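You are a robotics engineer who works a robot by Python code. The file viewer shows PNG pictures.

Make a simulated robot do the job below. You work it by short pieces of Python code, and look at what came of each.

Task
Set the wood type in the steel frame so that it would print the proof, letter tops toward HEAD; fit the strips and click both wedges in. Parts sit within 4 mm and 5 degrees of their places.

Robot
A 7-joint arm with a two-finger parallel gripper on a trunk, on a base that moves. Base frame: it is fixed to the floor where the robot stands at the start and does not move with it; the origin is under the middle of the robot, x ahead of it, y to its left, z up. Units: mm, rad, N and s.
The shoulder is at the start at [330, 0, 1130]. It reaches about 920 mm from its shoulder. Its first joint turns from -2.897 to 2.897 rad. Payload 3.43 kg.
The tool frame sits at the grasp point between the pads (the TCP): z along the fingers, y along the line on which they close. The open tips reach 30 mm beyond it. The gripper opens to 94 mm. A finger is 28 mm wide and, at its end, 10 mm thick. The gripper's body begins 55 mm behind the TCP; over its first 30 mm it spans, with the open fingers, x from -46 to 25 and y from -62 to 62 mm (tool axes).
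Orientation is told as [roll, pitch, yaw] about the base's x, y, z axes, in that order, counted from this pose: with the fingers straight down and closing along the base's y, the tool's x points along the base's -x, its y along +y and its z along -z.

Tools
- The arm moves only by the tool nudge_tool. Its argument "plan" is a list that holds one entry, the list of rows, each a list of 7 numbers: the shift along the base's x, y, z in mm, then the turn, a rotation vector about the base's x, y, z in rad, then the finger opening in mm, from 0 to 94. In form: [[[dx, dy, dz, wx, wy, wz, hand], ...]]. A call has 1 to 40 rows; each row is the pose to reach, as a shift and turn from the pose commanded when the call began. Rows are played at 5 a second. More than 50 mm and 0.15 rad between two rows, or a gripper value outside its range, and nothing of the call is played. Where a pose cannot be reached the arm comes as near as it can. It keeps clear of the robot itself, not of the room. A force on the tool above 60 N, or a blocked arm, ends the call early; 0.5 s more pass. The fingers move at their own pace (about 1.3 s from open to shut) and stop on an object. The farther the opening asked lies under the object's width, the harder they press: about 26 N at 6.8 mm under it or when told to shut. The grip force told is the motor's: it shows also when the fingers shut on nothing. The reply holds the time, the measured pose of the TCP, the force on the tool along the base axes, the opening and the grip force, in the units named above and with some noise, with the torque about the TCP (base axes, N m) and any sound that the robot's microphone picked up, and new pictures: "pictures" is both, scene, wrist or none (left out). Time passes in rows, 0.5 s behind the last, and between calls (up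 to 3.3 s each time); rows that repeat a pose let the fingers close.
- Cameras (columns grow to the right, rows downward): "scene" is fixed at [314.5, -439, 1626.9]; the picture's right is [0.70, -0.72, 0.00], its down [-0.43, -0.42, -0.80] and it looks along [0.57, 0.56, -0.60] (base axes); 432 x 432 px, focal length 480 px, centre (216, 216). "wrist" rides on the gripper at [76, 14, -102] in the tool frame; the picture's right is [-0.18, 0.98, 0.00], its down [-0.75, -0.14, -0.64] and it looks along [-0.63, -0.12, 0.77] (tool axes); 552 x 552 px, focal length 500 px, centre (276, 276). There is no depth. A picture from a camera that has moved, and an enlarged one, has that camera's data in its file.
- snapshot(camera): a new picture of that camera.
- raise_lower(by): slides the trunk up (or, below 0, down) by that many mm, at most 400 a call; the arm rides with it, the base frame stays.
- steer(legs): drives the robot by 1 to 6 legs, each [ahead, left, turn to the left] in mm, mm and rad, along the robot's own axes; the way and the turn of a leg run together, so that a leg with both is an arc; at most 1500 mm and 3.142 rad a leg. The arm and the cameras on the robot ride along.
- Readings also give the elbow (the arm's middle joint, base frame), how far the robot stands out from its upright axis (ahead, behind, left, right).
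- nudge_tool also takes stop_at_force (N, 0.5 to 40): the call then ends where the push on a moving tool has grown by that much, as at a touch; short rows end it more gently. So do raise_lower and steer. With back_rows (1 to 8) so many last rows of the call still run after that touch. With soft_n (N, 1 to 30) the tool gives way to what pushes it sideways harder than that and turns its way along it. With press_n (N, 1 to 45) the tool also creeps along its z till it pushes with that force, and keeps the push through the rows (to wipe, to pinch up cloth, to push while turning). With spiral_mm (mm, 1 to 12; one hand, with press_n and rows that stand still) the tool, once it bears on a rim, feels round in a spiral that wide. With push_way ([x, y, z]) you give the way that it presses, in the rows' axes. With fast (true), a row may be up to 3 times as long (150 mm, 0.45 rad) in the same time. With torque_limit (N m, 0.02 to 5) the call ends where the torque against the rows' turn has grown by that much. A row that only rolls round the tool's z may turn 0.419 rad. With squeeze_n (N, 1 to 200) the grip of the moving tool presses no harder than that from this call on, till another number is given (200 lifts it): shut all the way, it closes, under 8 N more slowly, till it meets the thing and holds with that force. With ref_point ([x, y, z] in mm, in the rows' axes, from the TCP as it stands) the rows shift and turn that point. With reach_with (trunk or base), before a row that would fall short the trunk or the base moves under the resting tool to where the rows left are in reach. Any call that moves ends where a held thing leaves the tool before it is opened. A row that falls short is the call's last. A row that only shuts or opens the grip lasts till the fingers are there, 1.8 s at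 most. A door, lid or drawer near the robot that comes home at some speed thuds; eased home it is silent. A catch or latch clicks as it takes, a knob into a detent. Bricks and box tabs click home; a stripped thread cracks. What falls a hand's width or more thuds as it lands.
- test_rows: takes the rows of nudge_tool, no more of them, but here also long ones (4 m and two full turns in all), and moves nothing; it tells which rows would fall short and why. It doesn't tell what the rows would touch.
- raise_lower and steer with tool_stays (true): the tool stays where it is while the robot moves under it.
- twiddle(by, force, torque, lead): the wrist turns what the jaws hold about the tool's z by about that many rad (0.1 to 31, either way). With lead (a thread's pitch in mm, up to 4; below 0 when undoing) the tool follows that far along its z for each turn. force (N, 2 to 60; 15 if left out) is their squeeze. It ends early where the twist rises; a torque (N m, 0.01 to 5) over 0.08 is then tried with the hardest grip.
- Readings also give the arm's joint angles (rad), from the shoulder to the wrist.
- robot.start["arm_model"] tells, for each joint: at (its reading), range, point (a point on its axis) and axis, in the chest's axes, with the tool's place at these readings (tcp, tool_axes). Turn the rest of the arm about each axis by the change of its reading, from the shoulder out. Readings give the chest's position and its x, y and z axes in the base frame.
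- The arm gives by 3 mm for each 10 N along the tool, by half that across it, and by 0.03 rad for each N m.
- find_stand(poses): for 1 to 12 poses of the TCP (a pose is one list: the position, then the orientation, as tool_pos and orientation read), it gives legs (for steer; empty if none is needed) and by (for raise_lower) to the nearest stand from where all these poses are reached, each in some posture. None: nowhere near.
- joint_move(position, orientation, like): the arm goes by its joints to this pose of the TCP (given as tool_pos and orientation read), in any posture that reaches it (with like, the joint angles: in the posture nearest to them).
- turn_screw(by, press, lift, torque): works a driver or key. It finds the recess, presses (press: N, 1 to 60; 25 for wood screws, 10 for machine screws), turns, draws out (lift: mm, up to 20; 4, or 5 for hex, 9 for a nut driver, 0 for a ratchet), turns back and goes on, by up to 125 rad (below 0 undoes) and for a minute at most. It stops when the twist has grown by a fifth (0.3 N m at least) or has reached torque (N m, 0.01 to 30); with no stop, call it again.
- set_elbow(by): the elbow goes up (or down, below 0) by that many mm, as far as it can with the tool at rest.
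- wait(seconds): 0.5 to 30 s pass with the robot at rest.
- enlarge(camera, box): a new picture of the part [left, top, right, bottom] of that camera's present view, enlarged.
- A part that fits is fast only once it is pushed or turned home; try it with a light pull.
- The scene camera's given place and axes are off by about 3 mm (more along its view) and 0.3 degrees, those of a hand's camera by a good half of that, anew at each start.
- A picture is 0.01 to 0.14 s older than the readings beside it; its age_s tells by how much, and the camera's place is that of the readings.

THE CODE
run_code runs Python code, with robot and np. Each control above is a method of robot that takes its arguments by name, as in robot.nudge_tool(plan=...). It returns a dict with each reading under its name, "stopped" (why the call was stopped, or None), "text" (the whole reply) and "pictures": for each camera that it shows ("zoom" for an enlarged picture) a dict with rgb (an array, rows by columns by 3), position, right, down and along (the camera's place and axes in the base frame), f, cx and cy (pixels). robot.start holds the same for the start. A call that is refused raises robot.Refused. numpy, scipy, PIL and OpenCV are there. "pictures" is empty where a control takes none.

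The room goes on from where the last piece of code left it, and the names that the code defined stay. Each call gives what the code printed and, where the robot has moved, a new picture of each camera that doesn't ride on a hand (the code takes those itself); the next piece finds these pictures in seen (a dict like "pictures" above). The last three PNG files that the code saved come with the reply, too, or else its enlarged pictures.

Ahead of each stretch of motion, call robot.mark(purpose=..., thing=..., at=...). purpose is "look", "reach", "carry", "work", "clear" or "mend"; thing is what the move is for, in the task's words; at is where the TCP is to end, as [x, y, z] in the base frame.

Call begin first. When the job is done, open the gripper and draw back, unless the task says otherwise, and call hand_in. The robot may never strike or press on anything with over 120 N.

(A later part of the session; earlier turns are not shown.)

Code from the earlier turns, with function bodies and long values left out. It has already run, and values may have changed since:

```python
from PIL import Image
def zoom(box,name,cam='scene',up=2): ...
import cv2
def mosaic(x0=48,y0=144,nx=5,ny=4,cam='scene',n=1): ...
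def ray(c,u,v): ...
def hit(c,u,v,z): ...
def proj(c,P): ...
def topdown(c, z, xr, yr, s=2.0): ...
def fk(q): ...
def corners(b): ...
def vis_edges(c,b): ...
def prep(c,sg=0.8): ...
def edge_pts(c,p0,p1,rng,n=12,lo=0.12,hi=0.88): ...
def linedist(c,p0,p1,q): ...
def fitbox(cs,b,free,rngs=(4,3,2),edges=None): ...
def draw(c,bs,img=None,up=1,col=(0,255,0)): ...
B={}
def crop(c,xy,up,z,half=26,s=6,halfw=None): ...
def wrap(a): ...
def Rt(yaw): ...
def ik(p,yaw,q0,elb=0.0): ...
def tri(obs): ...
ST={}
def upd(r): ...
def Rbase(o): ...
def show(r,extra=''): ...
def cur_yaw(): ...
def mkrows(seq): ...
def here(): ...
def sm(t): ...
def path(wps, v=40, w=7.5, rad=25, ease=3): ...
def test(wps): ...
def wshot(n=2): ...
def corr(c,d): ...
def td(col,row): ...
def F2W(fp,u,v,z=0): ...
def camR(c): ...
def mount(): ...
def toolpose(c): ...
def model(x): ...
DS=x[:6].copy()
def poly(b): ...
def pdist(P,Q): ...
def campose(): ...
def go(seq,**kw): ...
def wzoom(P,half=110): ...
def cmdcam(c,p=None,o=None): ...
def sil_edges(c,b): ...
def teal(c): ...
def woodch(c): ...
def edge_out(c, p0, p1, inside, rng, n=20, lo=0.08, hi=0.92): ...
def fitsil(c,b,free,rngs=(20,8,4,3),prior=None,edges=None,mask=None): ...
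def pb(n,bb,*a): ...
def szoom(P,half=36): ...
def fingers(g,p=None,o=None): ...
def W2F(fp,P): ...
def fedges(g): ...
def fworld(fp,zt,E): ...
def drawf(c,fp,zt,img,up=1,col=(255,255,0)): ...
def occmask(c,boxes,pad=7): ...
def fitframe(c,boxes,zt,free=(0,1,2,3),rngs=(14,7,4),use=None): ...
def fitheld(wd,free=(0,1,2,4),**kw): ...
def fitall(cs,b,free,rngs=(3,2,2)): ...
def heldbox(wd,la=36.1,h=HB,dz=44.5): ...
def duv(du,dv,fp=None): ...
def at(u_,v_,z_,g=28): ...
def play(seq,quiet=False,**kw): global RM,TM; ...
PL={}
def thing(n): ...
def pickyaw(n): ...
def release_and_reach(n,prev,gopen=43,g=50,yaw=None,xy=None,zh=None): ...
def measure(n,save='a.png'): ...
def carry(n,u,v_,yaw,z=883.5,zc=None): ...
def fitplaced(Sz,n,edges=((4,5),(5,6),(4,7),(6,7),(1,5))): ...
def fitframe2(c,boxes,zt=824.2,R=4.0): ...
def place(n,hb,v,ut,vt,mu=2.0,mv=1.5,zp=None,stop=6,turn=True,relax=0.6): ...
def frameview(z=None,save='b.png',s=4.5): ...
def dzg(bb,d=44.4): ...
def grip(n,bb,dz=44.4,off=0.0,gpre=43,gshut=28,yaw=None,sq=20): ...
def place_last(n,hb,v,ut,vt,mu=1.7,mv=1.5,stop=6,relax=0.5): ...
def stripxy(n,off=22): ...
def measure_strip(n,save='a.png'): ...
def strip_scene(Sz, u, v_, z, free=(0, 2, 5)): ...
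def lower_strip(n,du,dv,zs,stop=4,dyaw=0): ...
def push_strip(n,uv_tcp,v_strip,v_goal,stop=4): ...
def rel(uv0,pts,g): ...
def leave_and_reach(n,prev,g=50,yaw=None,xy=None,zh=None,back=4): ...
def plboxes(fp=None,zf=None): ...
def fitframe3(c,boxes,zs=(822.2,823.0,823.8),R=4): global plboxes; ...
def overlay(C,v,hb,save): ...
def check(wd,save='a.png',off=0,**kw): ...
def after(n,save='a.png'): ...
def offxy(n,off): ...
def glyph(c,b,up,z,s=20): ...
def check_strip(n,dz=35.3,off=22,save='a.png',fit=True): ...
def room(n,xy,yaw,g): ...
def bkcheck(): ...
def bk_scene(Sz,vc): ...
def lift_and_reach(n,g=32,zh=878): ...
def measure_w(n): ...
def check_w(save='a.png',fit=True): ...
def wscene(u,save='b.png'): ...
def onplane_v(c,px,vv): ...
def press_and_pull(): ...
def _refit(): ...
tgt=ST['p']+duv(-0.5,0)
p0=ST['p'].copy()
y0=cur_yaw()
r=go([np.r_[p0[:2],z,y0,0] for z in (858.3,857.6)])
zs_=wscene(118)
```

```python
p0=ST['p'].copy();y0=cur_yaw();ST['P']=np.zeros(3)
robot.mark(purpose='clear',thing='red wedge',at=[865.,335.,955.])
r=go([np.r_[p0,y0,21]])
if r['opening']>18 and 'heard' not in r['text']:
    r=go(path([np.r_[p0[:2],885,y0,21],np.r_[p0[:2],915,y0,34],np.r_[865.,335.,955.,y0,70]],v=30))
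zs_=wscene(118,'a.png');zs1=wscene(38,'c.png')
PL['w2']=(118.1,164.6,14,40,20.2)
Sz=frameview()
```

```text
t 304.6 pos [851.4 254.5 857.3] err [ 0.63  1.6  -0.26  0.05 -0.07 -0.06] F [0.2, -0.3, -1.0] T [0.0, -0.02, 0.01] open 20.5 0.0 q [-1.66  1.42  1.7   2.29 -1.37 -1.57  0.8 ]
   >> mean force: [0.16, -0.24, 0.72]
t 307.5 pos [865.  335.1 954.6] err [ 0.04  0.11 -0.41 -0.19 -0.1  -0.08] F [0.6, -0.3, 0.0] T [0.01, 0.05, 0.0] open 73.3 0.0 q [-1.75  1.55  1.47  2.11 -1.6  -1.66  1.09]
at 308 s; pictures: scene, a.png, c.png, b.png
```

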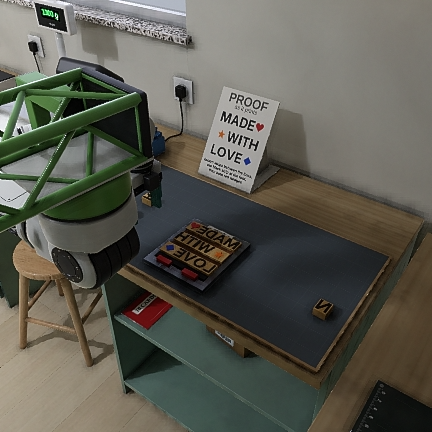

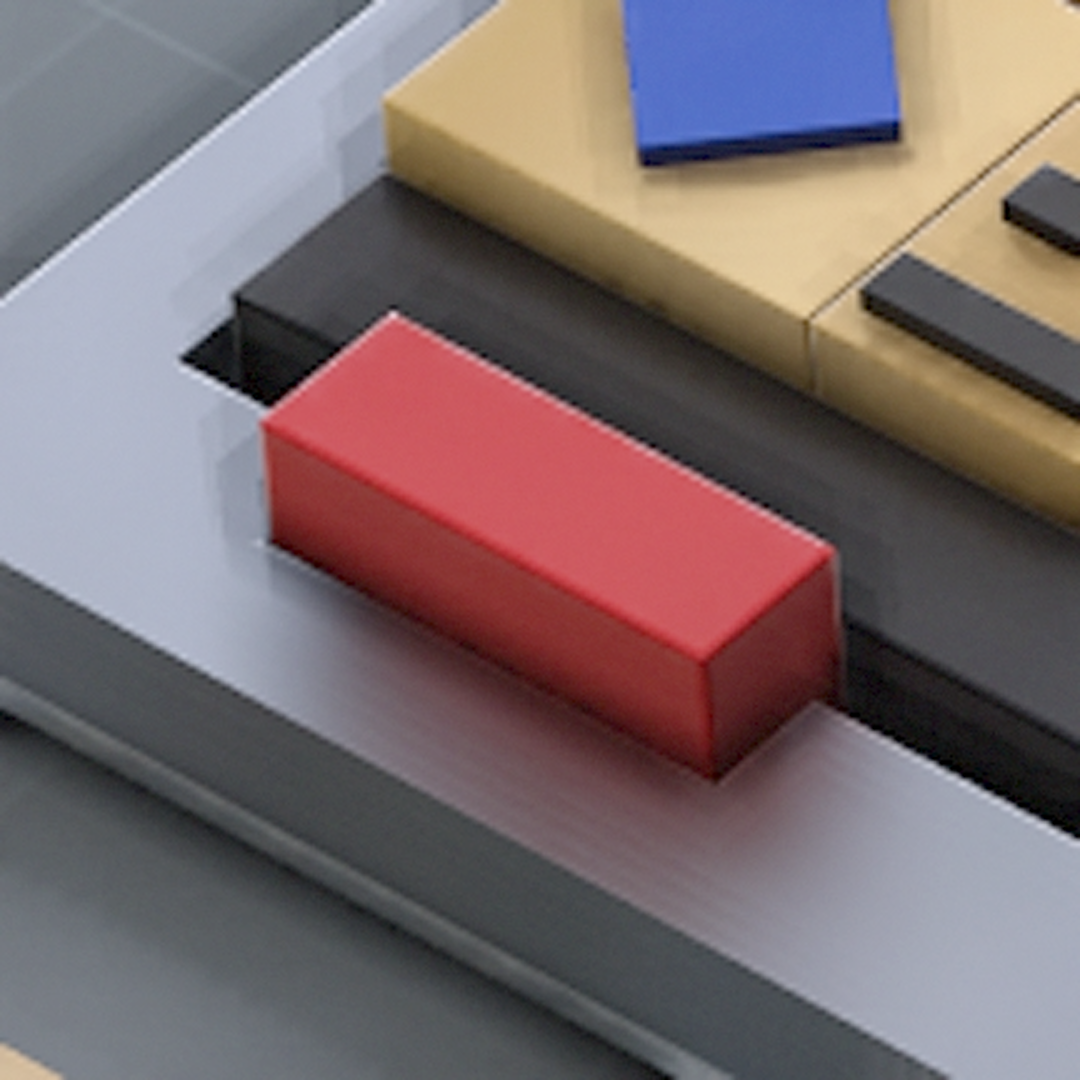

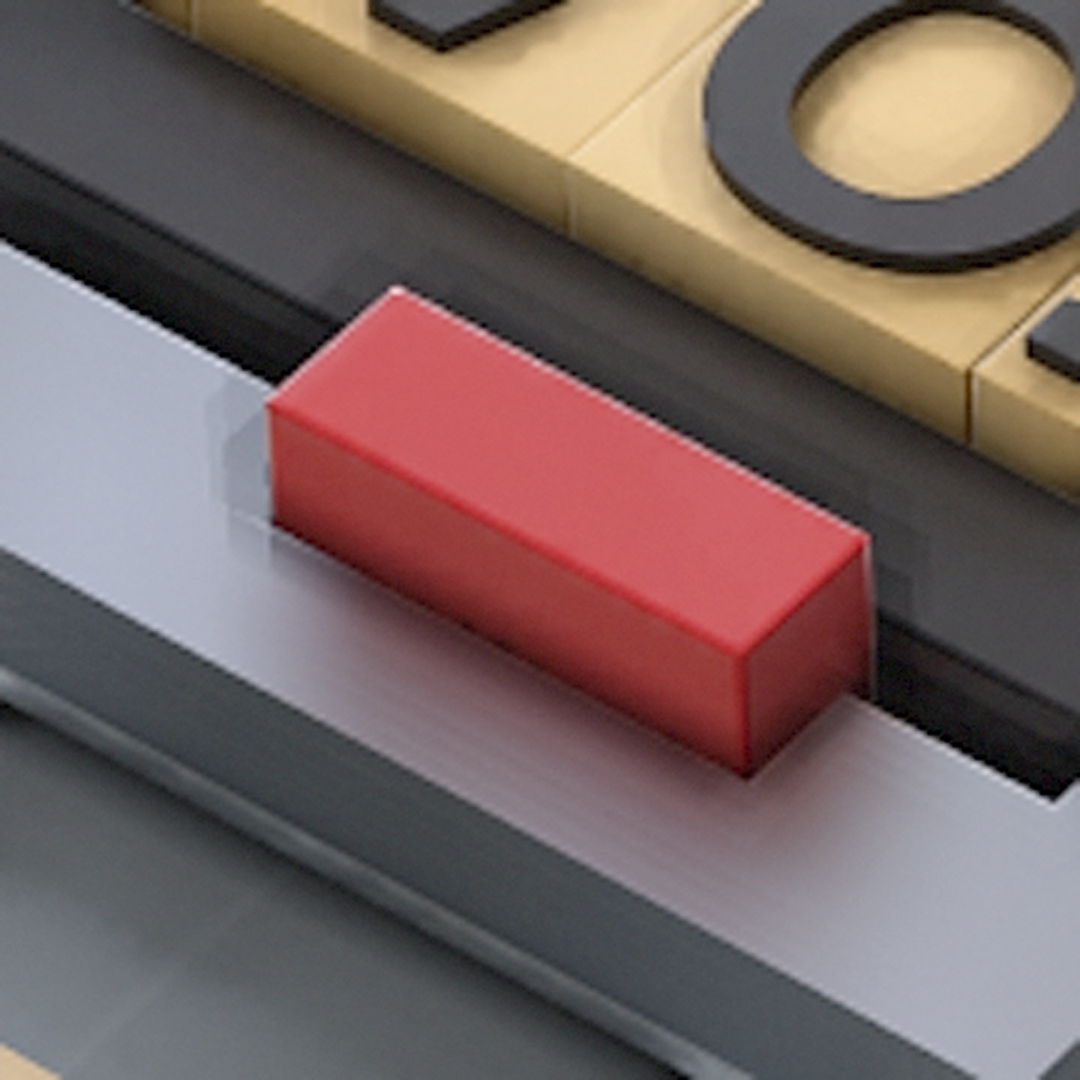

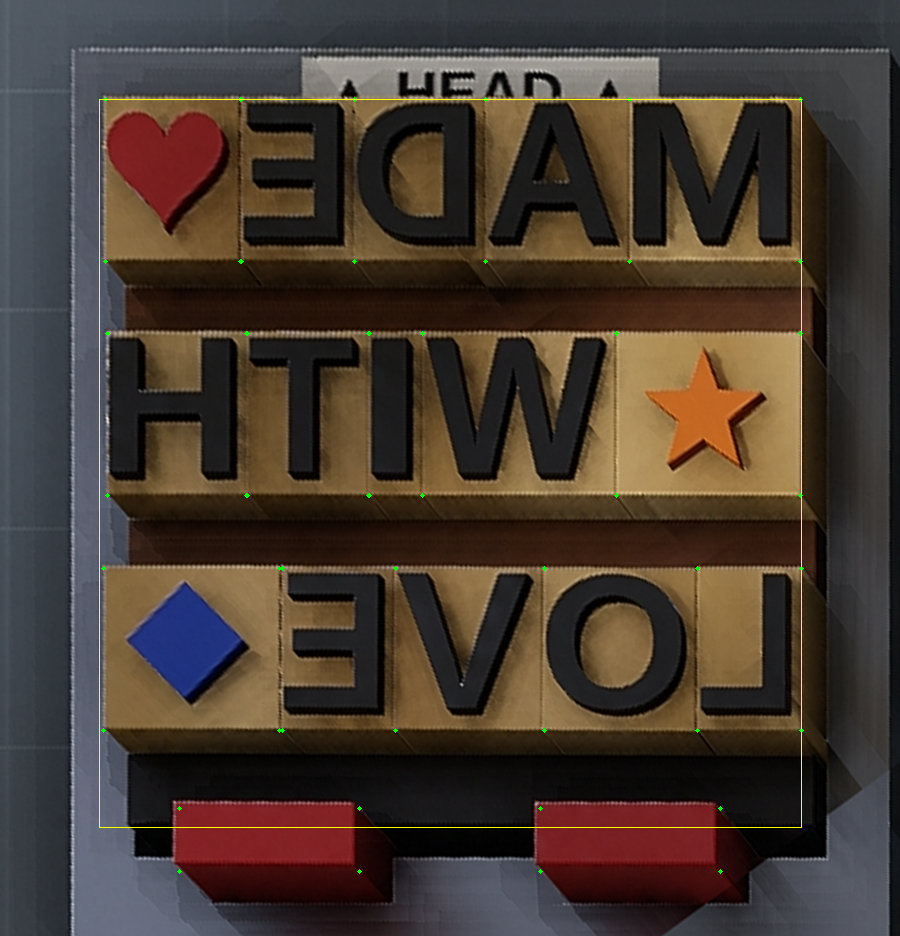

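```python
print('w2',onplane_v(zs_,np.array((706,662))/2.5,171.1),onplane_v(zs_,np.array((263,426))/2.5,171.1),'w1',onplane_v(zs1,np.array((744,655))/2.5,171.1),onplane_v(zs1,np.array((268,406))/2.5,171.1))
z=robot.enlarge(camera='scene',box=[185,80,300,195])['pictures']['zoom']['rgb']
forme=np.array(Image.open('b.png').convert('RGB'))[:,::-1]
Image.fromarray(np.hstack([cv2.resize(z,(800,800),interpolation=cv2.INTER_CUBIC),cv2.resize(forme,(770,800))])).save('a.png')
now=robot.snapshot(camera='scene')['pictures']['scene']['rgb'];st=robot.start['pictures']['scene']['rgb']
Image.fromarray(cv2.resize(np.hstack([st,now]),None,fx=2,fy=2,interpolation=cv2.INTER_CUBIC)).save('b.png')
print({k:np.round(B[k],1) for k in B if k in('K','R','N')})
Mz=corr(mosaic(100,150,4,3),DS) if True else None
img=Mz['rgb'].copy();img=draw(Mz,[B[k] for k in B if k in('K','R','N')],img=img)
Image.fromarray(img).save('c.png')
```

```text
w2 [97.95 11.02] [137.71  11.02] w1 [17.8  11.26] [57.82 10.83]
{'K': array([916. , 483.4,   0.1,  36.2,  29.4, 810.2,  20.2]), 'R': array([1000.4,  495. ,    0.1,   28. ,   36.2,  810.2,   20.2]), 'N': array([ 996.8, -106.8,    0.1,   36.5,   30.5,  810.2,   20.2])}
at 308 s; pictures: a.png, b.png, c.png
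```

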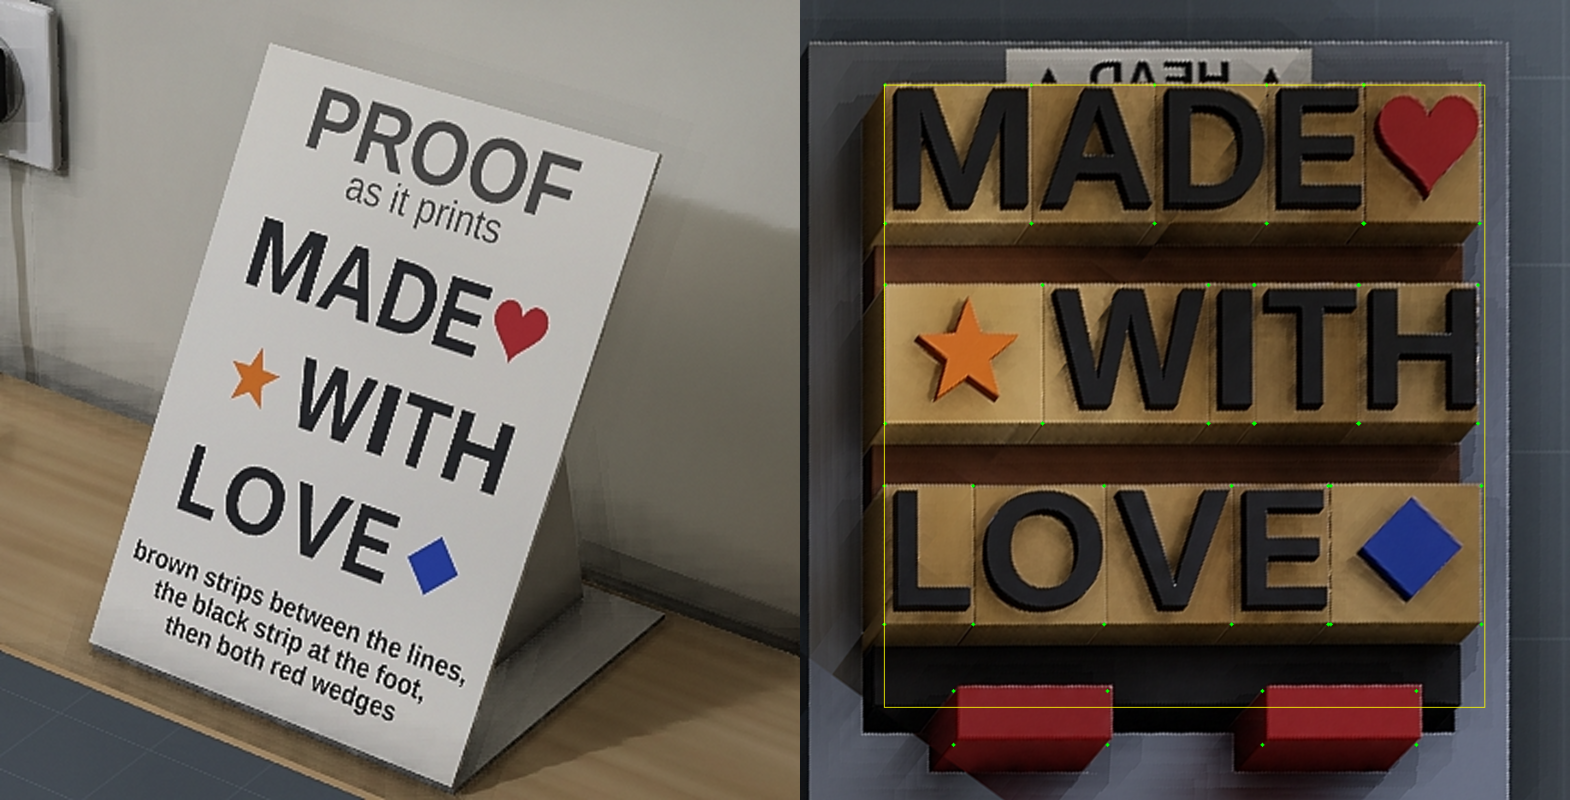

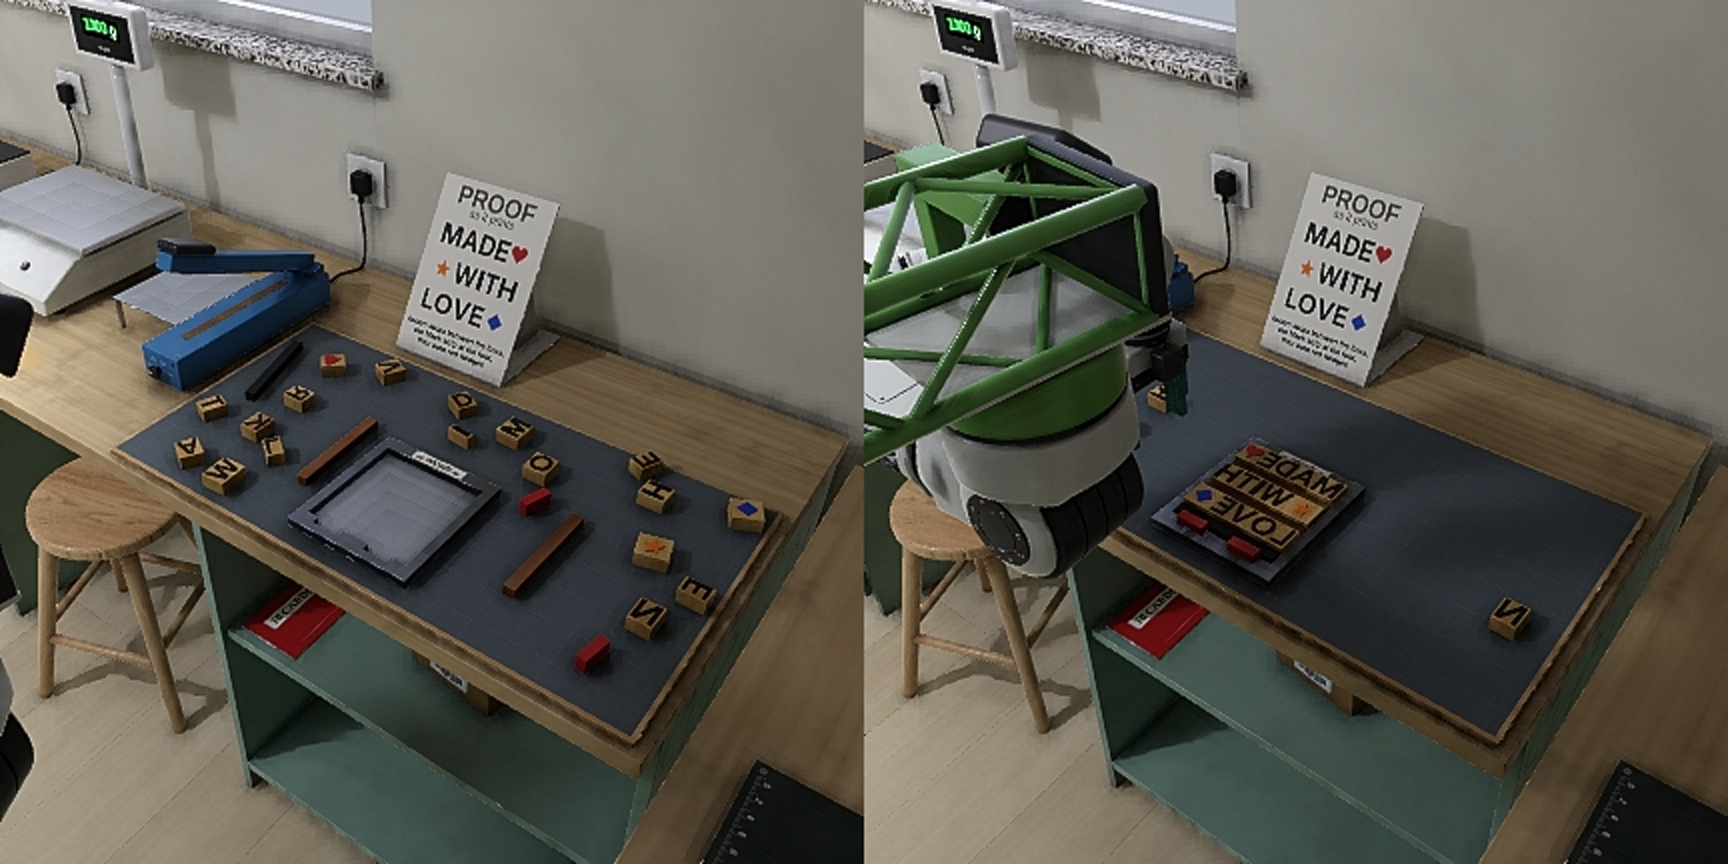

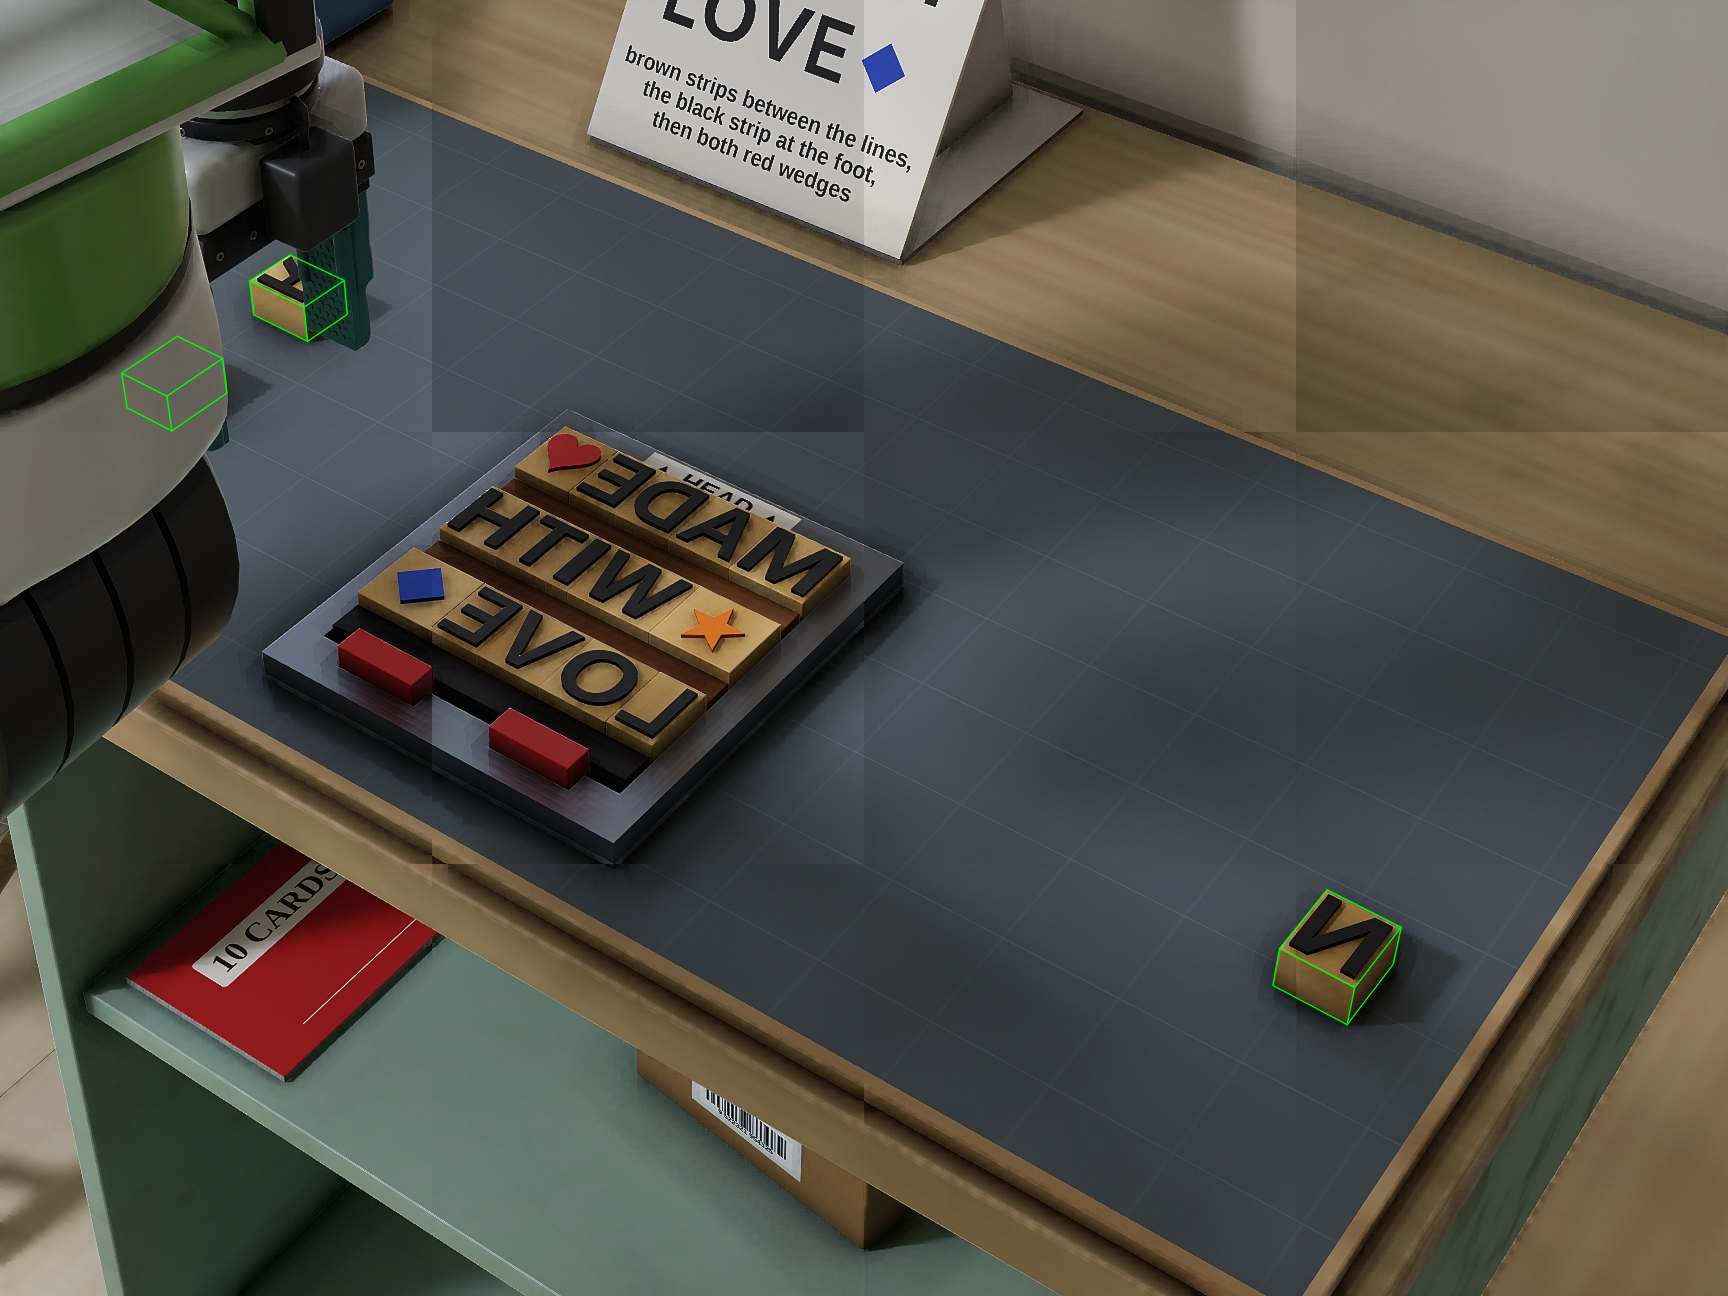

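Request:
hand_in()

```text
Handed in.
```

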